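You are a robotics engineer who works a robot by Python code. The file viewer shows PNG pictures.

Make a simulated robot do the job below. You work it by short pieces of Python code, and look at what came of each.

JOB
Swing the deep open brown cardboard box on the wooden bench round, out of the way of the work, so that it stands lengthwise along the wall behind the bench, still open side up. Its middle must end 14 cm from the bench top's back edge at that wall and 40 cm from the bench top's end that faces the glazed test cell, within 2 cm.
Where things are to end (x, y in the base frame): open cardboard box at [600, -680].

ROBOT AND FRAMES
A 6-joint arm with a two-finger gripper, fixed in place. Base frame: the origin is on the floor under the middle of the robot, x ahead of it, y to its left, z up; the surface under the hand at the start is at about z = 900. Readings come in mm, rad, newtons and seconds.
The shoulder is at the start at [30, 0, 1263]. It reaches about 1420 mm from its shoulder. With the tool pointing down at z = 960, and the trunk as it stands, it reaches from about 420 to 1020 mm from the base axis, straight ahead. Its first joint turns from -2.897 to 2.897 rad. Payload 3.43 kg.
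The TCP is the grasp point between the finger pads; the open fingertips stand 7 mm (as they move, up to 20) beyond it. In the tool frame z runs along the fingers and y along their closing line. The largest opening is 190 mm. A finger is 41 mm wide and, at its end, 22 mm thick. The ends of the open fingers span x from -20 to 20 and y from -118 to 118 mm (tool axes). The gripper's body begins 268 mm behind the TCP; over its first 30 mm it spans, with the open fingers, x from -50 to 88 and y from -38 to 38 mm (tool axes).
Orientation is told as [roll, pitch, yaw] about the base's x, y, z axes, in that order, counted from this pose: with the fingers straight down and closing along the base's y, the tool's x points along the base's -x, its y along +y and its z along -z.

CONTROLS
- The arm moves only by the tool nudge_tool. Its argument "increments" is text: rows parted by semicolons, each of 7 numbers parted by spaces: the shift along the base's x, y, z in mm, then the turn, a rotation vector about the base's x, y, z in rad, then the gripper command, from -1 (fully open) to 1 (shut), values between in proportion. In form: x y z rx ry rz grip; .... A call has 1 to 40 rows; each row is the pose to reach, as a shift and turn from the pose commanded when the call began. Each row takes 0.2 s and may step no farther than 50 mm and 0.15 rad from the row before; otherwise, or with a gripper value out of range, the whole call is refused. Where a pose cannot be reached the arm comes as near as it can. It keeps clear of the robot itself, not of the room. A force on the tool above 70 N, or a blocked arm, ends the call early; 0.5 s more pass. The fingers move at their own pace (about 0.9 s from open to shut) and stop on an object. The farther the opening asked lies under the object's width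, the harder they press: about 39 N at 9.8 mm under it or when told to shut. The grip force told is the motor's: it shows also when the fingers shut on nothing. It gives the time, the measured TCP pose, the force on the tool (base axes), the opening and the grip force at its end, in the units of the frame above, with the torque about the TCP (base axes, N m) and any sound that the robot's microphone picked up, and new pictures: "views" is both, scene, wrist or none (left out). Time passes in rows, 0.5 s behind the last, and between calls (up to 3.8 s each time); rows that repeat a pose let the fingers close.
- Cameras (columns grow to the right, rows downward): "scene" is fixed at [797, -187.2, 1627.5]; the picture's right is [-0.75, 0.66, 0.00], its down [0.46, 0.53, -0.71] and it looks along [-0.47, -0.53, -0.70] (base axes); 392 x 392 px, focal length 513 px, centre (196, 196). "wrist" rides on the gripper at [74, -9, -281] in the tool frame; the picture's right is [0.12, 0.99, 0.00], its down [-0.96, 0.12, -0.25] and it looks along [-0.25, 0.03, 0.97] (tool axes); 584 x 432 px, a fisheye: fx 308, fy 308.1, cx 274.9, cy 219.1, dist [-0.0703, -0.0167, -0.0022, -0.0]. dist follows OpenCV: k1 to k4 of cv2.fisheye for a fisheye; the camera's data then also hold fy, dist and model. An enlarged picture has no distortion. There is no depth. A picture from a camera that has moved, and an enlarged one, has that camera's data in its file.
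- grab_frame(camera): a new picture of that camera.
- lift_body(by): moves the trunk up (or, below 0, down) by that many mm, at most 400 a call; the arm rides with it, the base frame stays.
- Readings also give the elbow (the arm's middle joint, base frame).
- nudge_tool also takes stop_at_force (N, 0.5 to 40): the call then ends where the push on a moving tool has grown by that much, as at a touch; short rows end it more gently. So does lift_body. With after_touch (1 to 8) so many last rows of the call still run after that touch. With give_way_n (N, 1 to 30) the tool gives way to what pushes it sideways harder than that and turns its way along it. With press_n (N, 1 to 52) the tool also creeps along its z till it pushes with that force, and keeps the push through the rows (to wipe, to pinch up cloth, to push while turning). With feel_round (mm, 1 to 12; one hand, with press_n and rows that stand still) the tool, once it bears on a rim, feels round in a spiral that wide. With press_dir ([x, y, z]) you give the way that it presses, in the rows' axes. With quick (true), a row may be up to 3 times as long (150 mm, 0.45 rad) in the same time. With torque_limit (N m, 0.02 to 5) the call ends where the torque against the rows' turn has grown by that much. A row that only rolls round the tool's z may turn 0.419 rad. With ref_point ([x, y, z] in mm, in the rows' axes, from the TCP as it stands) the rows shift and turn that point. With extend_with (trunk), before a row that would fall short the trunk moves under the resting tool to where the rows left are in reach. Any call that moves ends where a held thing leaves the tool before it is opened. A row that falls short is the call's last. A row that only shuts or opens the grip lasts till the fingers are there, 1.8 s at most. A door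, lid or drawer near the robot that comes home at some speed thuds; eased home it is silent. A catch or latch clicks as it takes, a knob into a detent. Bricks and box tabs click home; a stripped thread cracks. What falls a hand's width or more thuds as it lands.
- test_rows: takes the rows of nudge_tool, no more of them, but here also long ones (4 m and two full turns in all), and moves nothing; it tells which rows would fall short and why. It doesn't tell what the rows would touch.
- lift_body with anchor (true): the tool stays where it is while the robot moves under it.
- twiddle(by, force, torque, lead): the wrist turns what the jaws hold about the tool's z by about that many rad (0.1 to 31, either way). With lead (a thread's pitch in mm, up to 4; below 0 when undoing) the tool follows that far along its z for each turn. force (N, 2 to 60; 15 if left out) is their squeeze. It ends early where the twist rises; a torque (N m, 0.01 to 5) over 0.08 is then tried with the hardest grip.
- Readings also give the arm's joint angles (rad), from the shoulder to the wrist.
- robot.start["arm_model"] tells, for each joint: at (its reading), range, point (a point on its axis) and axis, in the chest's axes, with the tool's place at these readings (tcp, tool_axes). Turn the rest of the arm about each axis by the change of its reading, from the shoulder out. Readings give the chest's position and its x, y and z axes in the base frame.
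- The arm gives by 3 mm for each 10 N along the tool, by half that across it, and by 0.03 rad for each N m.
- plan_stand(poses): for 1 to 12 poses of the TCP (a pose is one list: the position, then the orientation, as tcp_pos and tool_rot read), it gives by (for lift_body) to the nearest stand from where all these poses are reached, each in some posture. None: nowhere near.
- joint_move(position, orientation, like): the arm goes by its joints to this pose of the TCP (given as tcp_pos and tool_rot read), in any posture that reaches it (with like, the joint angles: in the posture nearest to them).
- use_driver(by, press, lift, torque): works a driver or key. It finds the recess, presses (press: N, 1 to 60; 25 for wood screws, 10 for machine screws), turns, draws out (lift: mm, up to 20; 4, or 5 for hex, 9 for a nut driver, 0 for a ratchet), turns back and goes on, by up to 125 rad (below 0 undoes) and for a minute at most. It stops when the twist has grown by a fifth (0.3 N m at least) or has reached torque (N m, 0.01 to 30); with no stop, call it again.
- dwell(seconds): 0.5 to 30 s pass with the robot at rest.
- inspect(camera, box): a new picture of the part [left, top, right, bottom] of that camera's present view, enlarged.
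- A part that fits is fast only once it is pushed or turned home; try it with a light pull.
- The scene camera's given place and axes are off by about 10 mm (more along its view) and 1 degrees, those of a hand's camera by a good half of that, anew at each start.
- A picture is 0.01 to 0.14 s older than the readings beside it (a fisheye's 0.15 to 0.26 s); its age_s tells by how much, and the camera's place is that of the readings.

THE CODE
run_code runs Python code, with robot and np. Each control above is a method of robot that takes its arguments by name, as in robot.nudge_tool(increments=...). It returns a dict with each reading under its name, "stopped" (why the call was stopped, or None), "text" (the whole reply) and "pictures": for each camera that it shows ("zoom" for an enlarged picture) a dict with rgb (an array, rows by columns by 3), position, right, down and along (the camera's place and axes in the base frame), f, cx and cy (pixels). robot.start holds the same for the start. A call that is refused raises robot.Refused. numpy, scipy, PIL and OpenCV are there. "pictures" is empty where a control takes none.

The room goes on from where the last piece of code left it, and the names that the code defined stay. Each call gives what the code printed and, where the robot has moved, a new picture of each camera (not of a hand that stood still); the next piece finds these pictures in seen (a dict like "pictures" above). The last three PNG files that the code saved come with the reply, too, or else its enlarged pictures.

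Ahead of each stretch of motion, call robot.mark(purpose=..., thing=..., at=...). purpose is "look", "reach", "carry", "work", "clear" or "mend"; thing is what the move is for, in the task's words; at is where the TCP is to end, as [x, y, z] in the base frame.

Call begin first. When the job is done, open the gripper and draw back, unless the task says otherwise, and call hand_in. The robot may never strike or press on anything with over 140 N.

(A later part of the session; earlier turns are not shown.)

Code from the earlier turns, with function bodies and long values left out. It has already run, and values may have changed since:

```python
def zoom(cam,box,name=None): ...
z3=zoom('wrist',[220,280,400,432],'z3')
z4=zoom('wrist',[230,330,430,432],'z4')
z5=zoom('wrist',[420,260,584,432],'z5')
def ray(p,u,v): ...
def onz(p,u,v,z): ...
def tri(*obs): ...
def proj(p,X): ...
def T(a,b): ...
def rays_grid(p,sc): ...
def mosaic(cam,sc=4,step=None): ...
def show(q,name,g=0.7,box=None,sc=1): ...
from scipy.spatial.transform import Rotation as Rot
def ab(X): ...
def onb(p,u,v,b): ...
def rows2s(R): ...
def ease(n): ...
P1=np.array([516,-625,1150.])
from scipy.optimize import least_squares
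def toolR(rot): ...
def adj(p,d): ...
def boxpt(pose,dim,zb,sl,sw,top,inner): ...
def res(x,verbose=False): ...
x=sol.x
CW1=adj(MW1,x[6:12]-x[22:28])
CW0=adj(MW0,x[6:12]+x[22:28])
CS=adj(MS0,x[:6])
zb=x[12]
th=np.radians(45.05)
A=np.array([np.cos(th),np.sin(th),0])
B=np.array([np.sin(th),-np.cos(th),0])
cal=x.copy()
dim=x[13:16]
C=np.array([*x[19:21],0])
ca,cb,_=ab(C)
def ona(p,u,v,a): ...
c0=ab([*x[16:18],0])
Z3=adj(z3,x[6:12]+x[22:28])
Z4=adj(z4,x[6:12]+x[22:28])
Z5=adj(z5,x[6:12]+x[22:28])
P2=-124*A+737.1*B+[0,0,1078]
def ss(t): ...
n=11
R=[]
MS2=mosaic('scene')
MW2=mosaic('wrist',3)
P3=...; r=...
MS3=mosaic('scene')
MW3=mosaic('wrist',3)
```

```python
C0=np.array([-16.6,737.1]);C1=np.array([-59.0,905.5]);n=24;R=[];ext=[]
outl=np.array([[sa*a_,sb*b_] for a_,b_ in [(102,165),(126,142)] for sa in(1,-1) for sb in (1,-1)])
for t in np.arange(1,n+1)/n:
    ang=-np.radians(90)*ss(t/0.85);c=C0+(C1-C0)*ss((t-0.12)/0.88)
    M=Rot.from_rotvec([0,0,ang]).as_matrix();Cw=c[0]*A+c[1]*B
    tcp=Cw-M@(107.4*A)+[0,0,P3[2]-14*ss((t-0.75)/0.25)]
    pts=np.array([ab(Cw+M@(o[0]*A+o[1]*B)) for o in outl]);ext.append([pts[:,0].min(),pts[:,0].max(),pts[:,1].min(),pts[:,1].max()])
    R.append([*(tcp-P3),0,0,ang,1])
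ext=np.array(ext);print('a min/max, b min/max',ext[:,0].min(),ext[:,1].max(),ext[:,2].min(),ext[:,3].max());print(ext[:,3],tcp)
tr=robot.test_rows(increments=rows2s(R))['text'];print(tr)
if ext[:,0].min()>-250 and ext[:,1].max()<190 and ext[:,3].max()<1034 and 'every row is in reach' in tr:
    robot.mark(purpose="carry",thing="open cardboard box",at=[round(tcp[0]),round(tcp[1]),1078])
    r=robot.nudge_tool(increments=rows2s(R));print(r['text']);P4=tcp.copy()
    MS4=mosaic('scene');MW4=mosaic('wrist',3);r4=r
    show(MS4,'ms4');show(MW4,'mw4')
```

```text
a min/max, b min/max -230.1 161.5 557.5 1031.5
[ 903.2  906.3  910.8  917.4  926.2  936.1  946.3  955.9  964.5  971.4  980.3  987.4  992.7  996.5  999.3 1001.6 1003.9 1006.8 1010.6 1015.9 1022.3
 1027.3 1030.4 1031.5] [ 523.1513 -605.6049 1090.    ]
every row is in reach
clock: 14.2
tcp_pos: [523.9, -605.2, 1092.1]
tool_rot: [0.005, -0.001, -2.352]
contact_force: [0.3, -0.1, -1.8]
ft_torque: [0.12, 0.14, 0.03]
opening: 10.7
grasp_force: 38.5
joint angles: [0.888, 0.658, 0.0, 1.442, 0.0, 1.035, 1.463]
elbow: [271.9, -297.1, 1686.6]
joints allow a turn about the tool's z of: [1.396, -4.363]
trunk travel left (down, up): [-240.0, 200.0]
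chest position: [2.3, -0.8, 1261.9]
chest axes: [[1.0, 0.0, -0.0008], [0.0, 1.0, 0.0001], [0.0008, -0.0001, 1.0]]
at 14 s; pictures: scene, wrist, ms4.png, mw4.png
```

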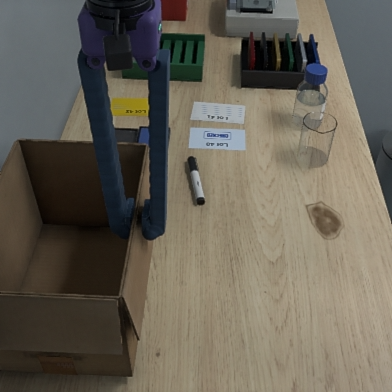

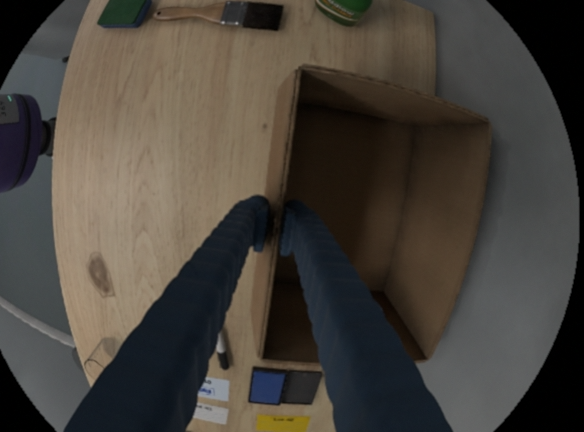

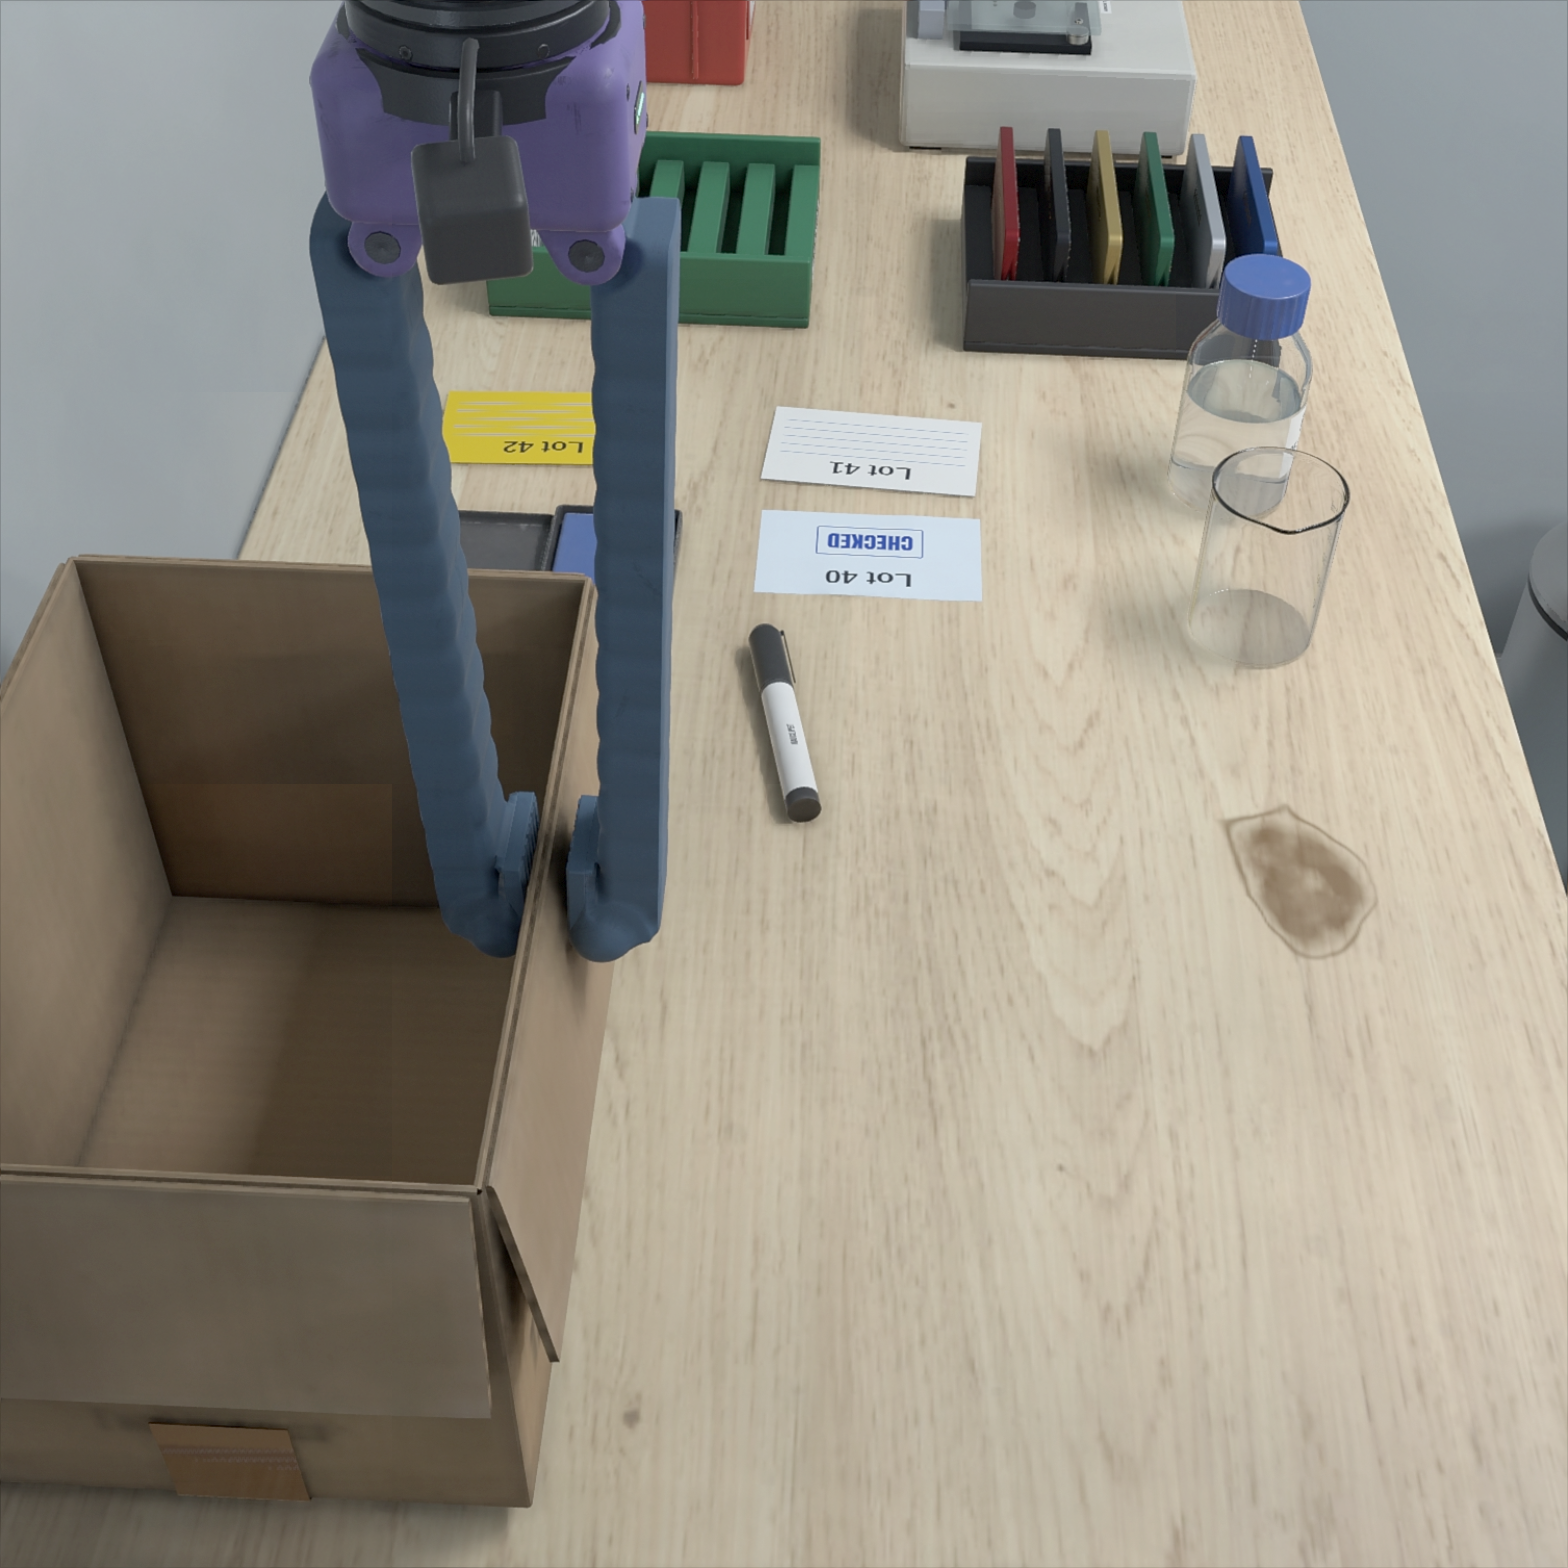

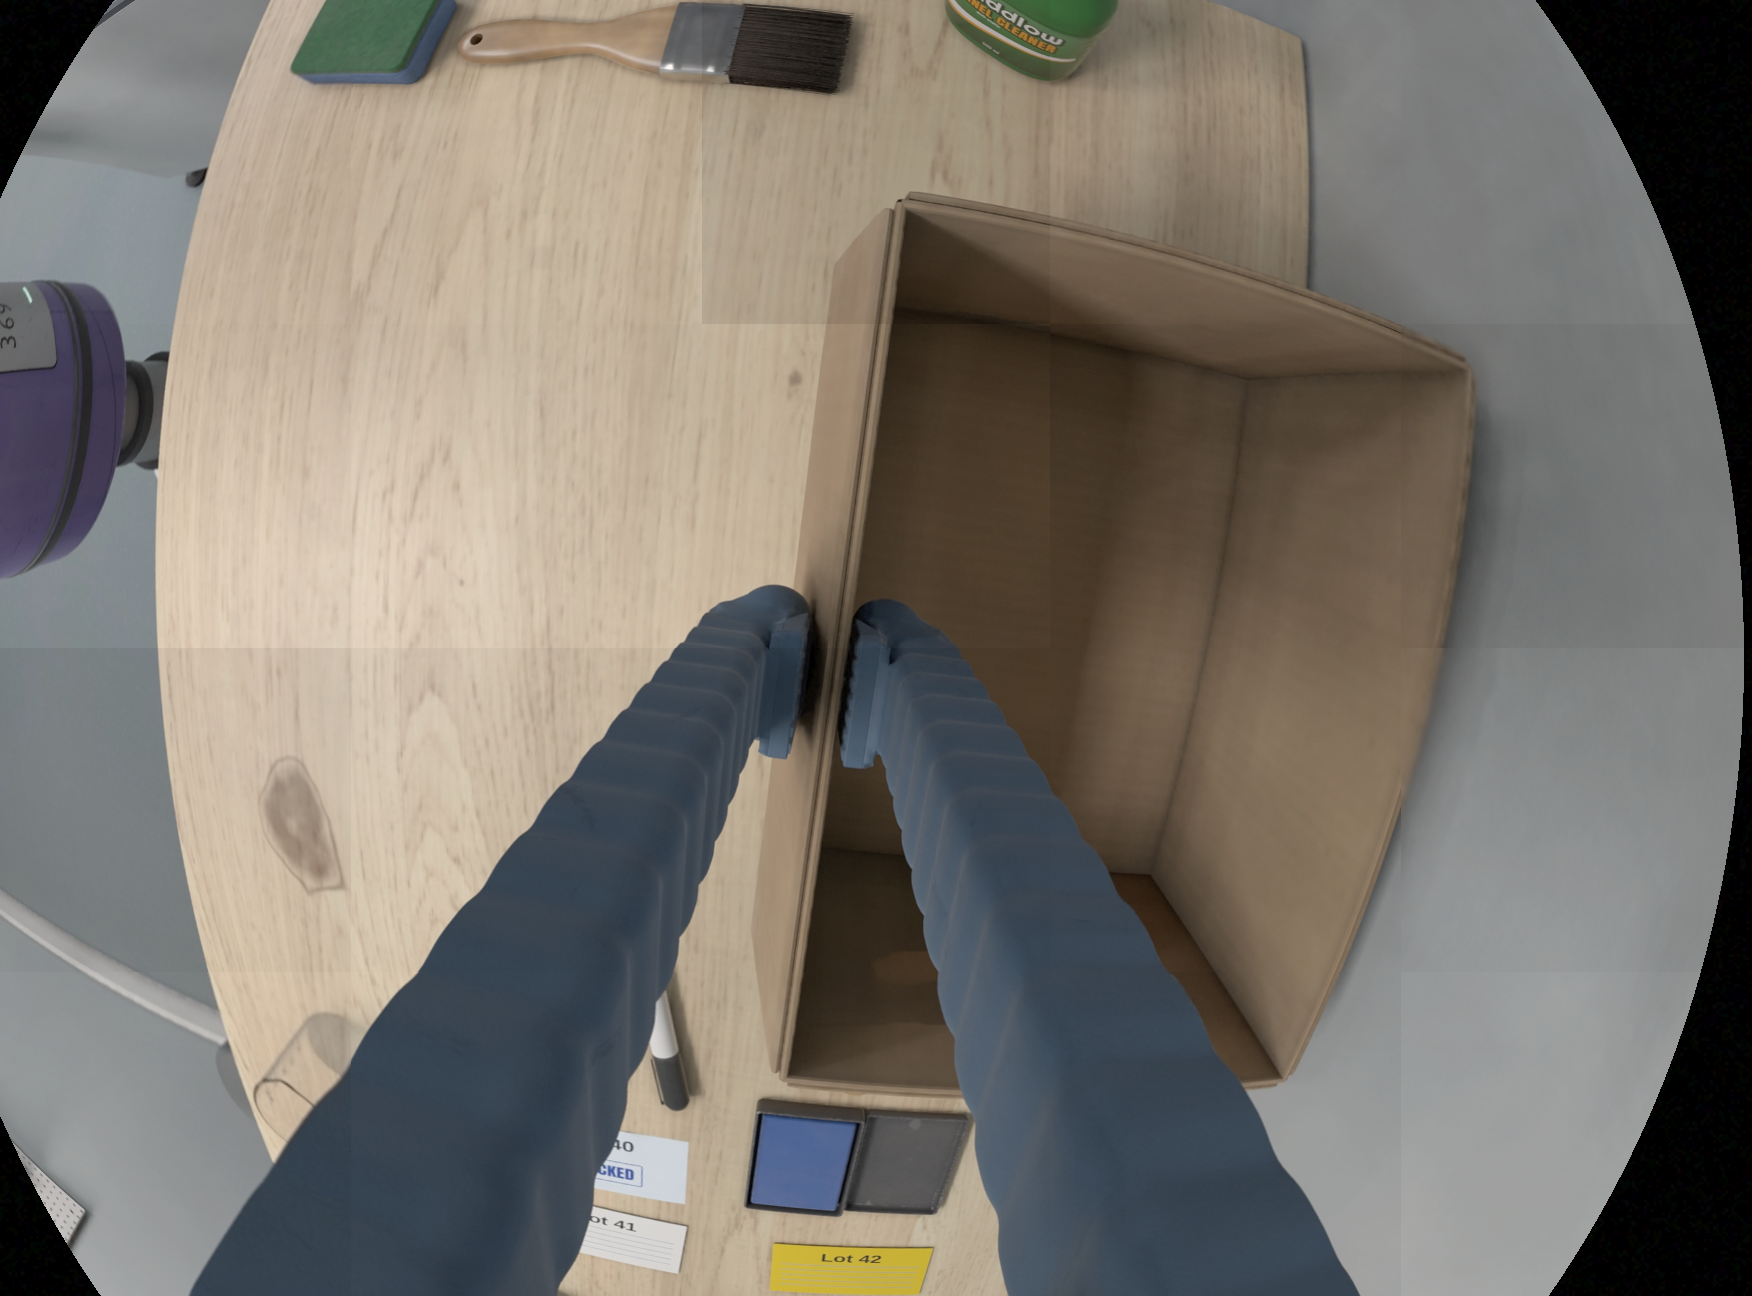

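```python
def fitbox(obs,z0):
    # (camera, sa, sb, top, inner, uv); length along the bench
    def f(y):
        o=[]
        for cam,sa,sb,top,inn,uv in obs:
            t=3. if inn else 0;M=Rot.from_rotvec([0,0,y[3]]).as_matrix()
            X=y[:3]+M@(sa*(dim[0]/2-t)*A+sb*(dim[1]/2-t)*B)+[0,0,dim[2] if top else t]
            o.append(proj(cam,X)[0]-uv)
        return np.concatenate(o)
    so=least_squares(f,[599,-682,z0,0]);return so.x,np.abs(so.fun).max()
CW4=adj(MW4,cal[6:12])
ys,e=fitbox([(CS,-1,1,1,1,(76,562)),(CS,-1,-1,1,1,(583,583)),(CS,1,-1,1,1,(475,1184)),(CS,-1,1,0,1,(174,894)),(CS,1,-1,0,0,(530,1506))],916);print('scene',ys,ab(ys[:3]),e)
yw,e=fitbox([(CW4,1,-1,1,1,(904,207)),(CW4,1,1,1,1,(1466,369)),(CW4,-1,1,1,1,(1282,1075)),(CW4,-1,-1,1,1,(790,1074)),(CW4,1,1,0,1,(1248,378)),(CW4,-1,1,0,1,(1152,875))],916);print('wrist',yw,ab(yw[:3]),e)
for nme,c in [('4',onz(CW4,1301,39,zb)),('3',onz(adj(MW3,cal[6:12]),1354,1047,zb)),('2',onz(adj(MW2,cal[6:12]),1362,1065,zb)),('1',onz(CW1,1317,949,zb))]: print('corner',nme,ab(c),ab(c)-ab(yw[:3]))
print('edge',ab(onz(CW4,1307,280,zb)),ab(onz(CS,2,1152,zb)))
```

```text
scene [ 599.3379 -681.4213  914.2801    0.0057] [-58.8 905.6 914.3] 3.1903464994130672
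wrist [ 600.8842 -682.5015  914.7961    0.0097] [-58.5 907.4 914.8] 4.4051185541468385
corner 4 [ 334.  1049.   902.8] [392.5 141.6 -12. ]
corner 3 [ 337.6 1042.8  902.8] [396.1 135.4 -12. ]
corner 2 [ 333.3 1045.1  902.8] [391.8 137.7 -12. ]
corner 1 [ 338.5 1046.4  902.8] [397. 139. -12.]
edge [ 155.1 1049.6  902.8] [ -64.2 1047.4  902.8]
at 14 s; pictures: none, as the robot has not moved
```

```python
R=[[*(-2.5*A*min(1,k/2)+[0,0,z]),0,0,-0.006*min(1,k/2),1] for k,z in zip(range(1,7),[-4,-8,-11,-13,-14.5,-15.5])]
r=robot.nudge_tool(increments=rows2s(R),stop_at_force=4);print(r['text'])
```

```text
clock: 16.1
tcp_pos: [521.5, -607.0, 1079.8]
tool_rot: [0.004, 0.002, -2.358]
contact_force: [0.0, -0.8, -2.4]
ft_torque: [0.14, 0.1, -0.02]
opening: 10.7
grasp_force: 38.8
joint angles: [0.892, 0.67, 0.0, 1.449, 0.003, 1.019, 1.464]
elbow: [275.9, -303.3, 1682.5]
joints allow a turn about the tool's z of: [1.396, -4.363]
trunk travel left (down, up): [-240.0, 200.0]
chest position: [2.1, -0.8, 1261.9]
chest axes: [[1.0, 0.0, -0.0006], [0.0, 1.0, 0.0001], [0.0006, -0.0001, 1.0]]
stopped in row 6: the force on the tool changed by as much as was asked; the commanded pose now lies on the row's line, as far along as the tool got
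at 16 s; pictures: scene, wrist
```

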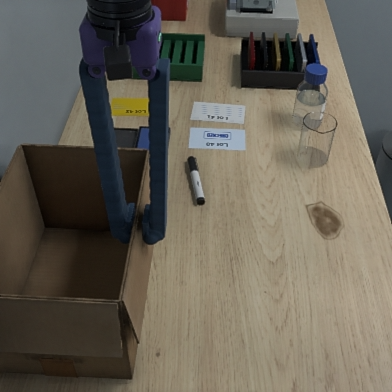

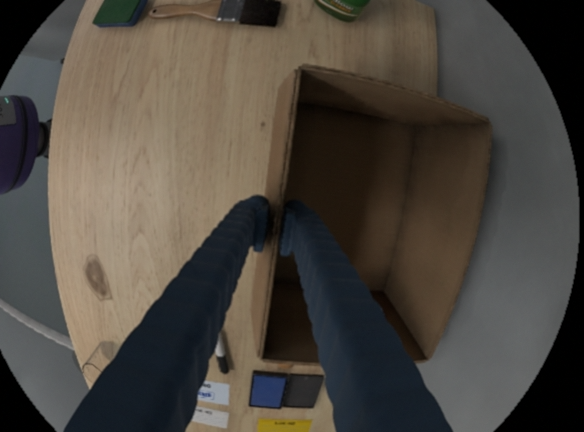

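```python
Pn=np.array(r['tcp_pos']);D=-110*B-40*A+[0,0,120]
robot.mark(purpose="clear",thing="open cardboard box",at=(Pn+D).round().tolist())
R=[[0,0,-1.5,0,0,0,1],[0,0,-1.5,0,0,0,.7],[0,0,-1.5,0,0,0,.25]]
n=11
for t in np.arange(1,n+1)/n:
    e=ss((t-.35)/.65);ez=ss(t/.7)
    R.append([D[0]*e,D[1]*e,-1.5+(D[2]+1.5)*ez,0,0,0,.25-1.25*ss((t-.2)/.7)])
r=robot.nudge_tool(increments=rows2s(R));print(r['text'])
MS5=mosaic('scene');MW5=mosaic('wrist',3)
show(MS5,'ms5');show(MW5,'mw5')
```

```text
clock: 19.6
tcp_pos: [416.1, -557.1, 1197.1]
tool_rot: [0.006, 0.0, -2.358]
contact_force: [0.6, 1.2, 0.3]
ft_torque: [0.02, -0.02, 0.0]
opening: 189.9
grasp_force: 0.1
joint angles: [0.967, 0.414, 0.0, 1.62, 0.002, 1.103, 1.391]
elbow: [183.5, -222.5, 1766.3]
joints allow a turn about the tool's z of: [1.571, -4.363]
trunk travel left (down, up): [-240.0, 200.0]
chest position: [1.9, -0.6, 1261.9]
chest axes: [[1.0, 0.0, -0.0005], [0.0, 1.0, 0.0], [0.0005, 0.0, 1.0]]
at 20 s; pictures: scene, wrist, ms5.png, mw5.png
```

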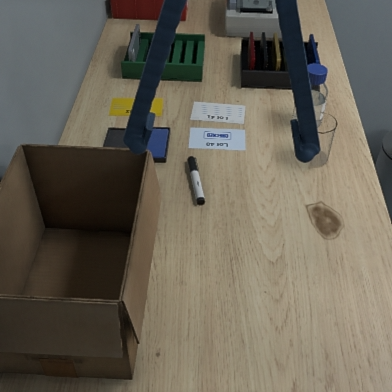

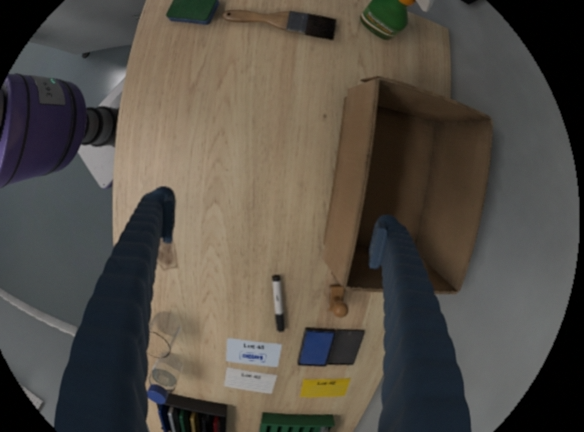

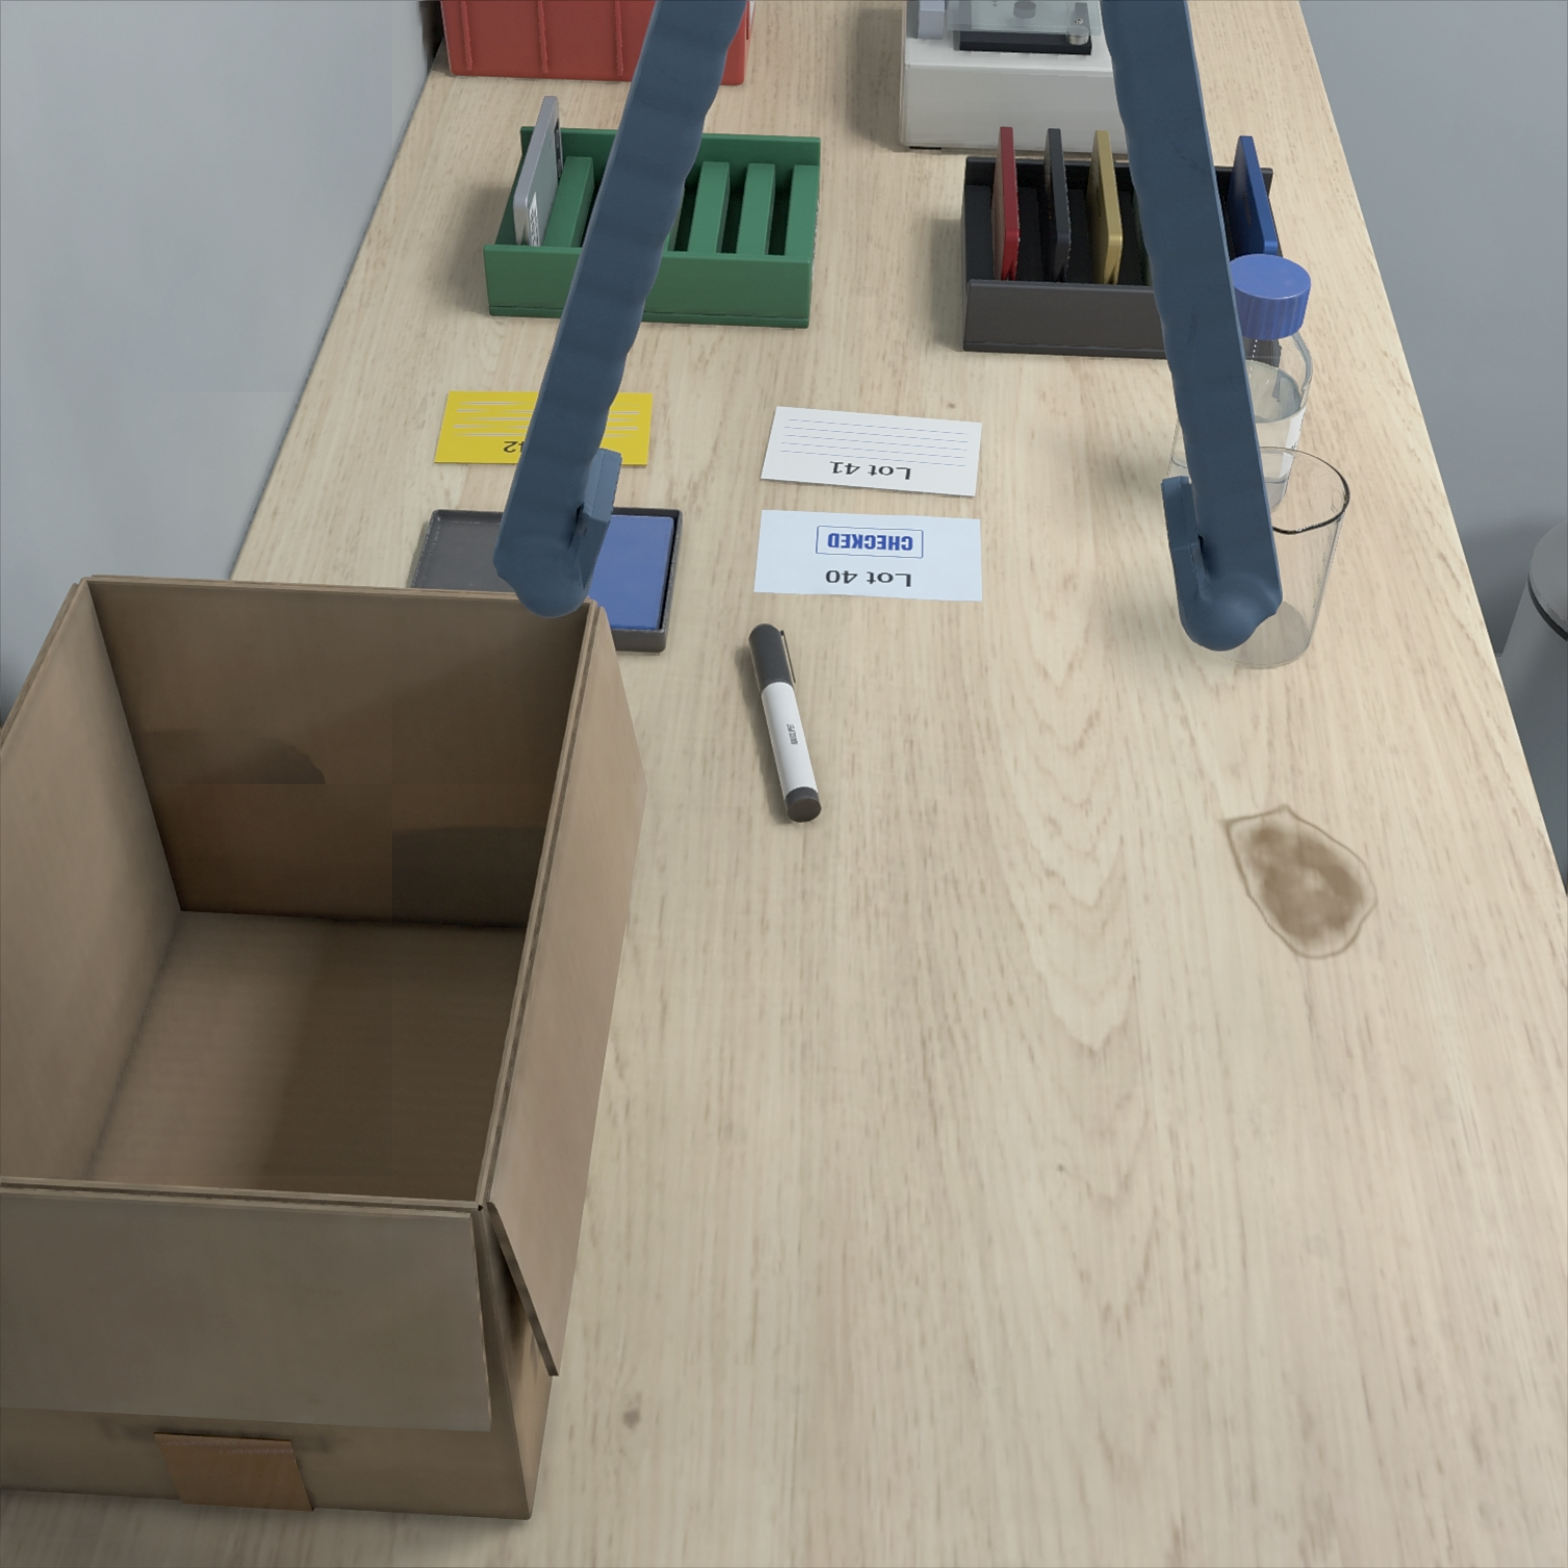

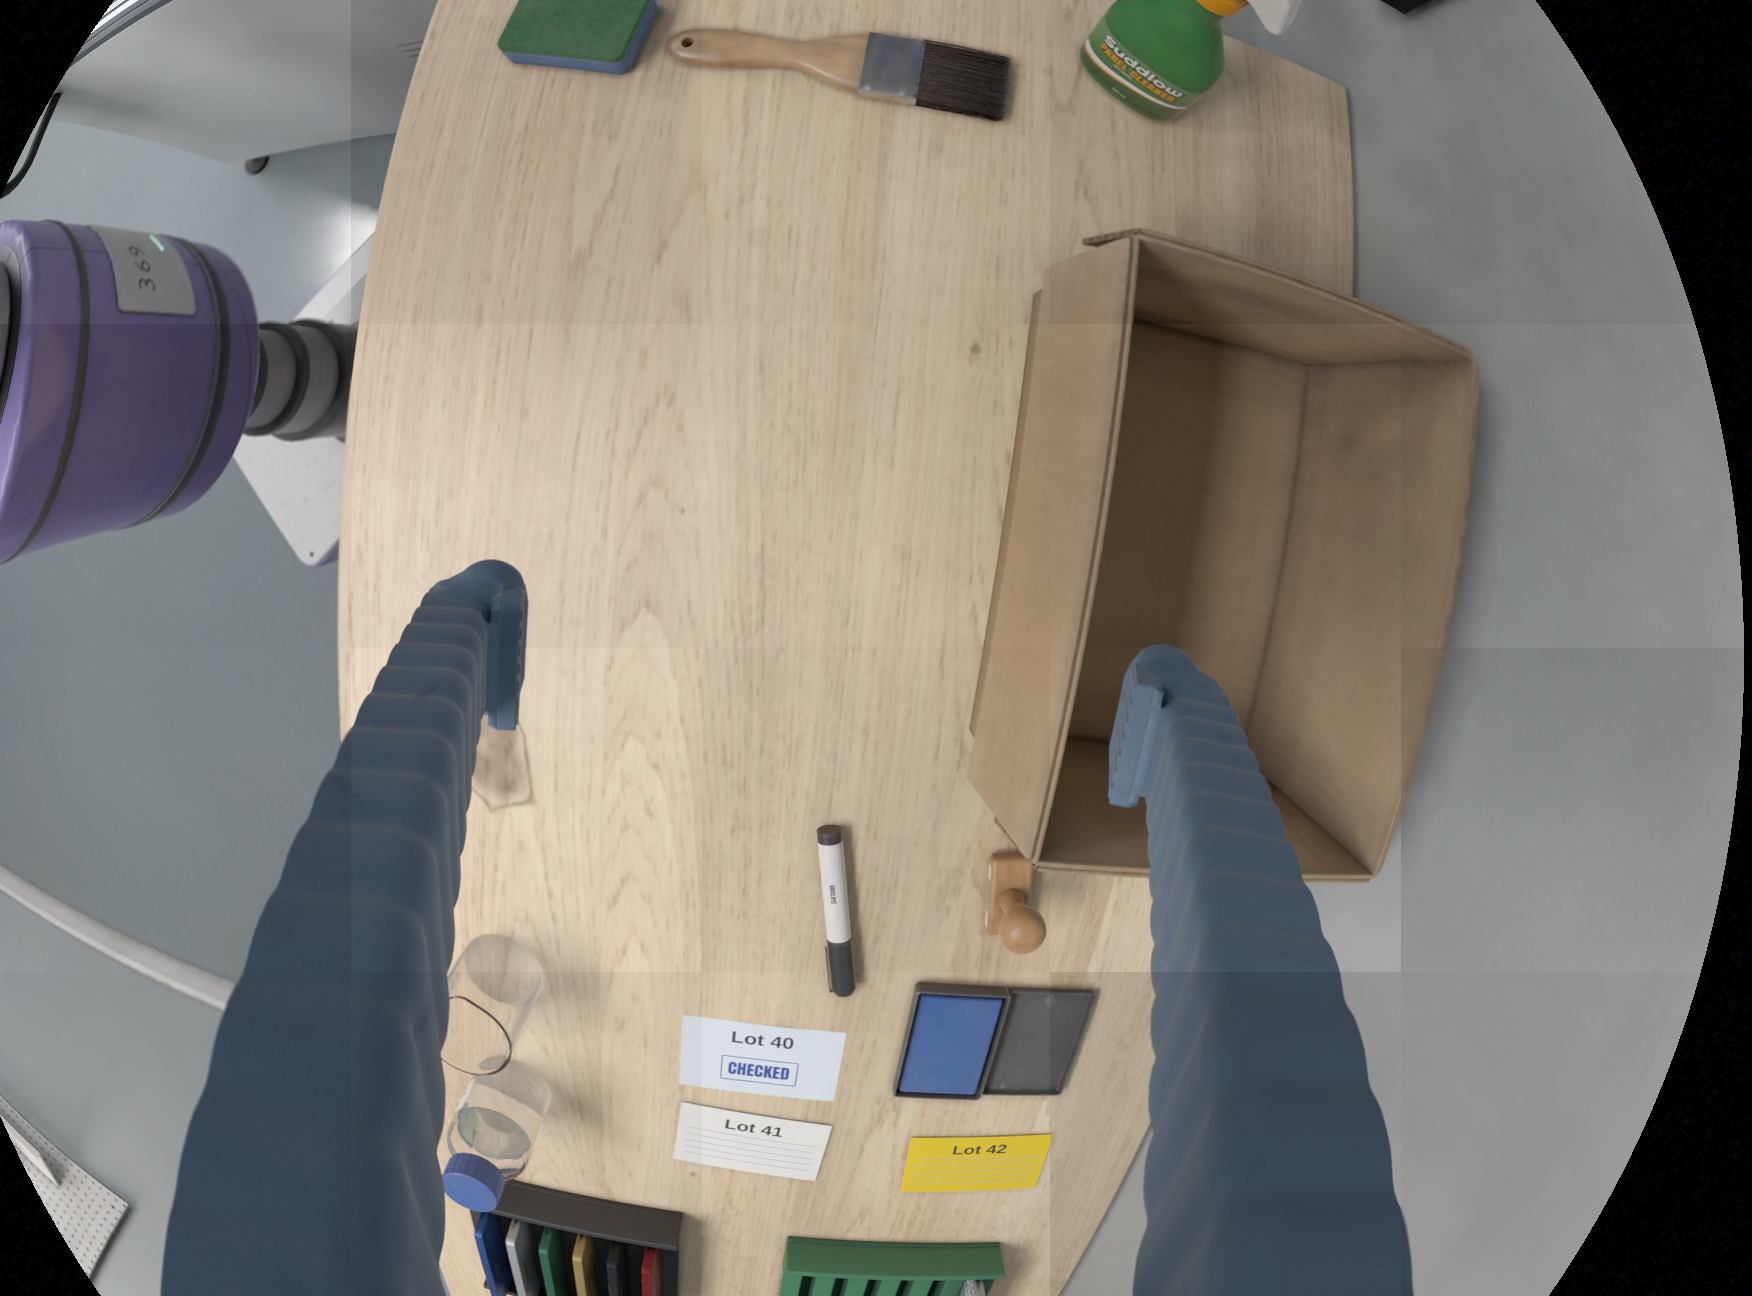

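```python
CW5=adj(MW5,cal[6:12])
ys,e=fitbox([(CS,-1,1,1,1,(89,583)),(CS,-1,-1,1,1,(587,605)),(CS,1,-1,1,1,(476,1201)),(CS,-1,1,0,1,(182,909)),(CS,1,-1,0,0,(529,1519))],903);print('scene',ys,e)
yw,e=fitbox([(CW5,1,-1,1,1,(1139,238)),(CW5,1,1,1,1,(1471,361)),(CW5,-1,1,1,1,(1373,872)),(CW5,-1,-1,1,1,(1043,861)),(CW5,1,1,0,1,(1308,365)),(CW5,1,-1,0,0,(1034,294)),(CW5,-1,-1,0,0,(970,731))],903);print('wrist',yw,e)
print('from end, from back edge',ab(onz(CW5,1346,87,zb))-ab(yw[:3]))
print('stamp knob',ab(onz(CW5,1022,929,962.2)),'brush',ab(onz(CW5,1004,120,zb)))
```

```text
scene [ 597.5844 -683.6581  901.0558   -0.0012] 1.9273175362562824
wrist [ 596.3432 -682.2884  901.2056    0.0024] 2.8560045635135793
from end, from back edge [395.8 138.6   1.6]
stamp knob [-321.3  847.3  962.2] brush [203.1 768.6 902.8]
at 20 s; pictures: none, as the robot has not moved
```

Request:
hand_in()

```text
Handed in.
```

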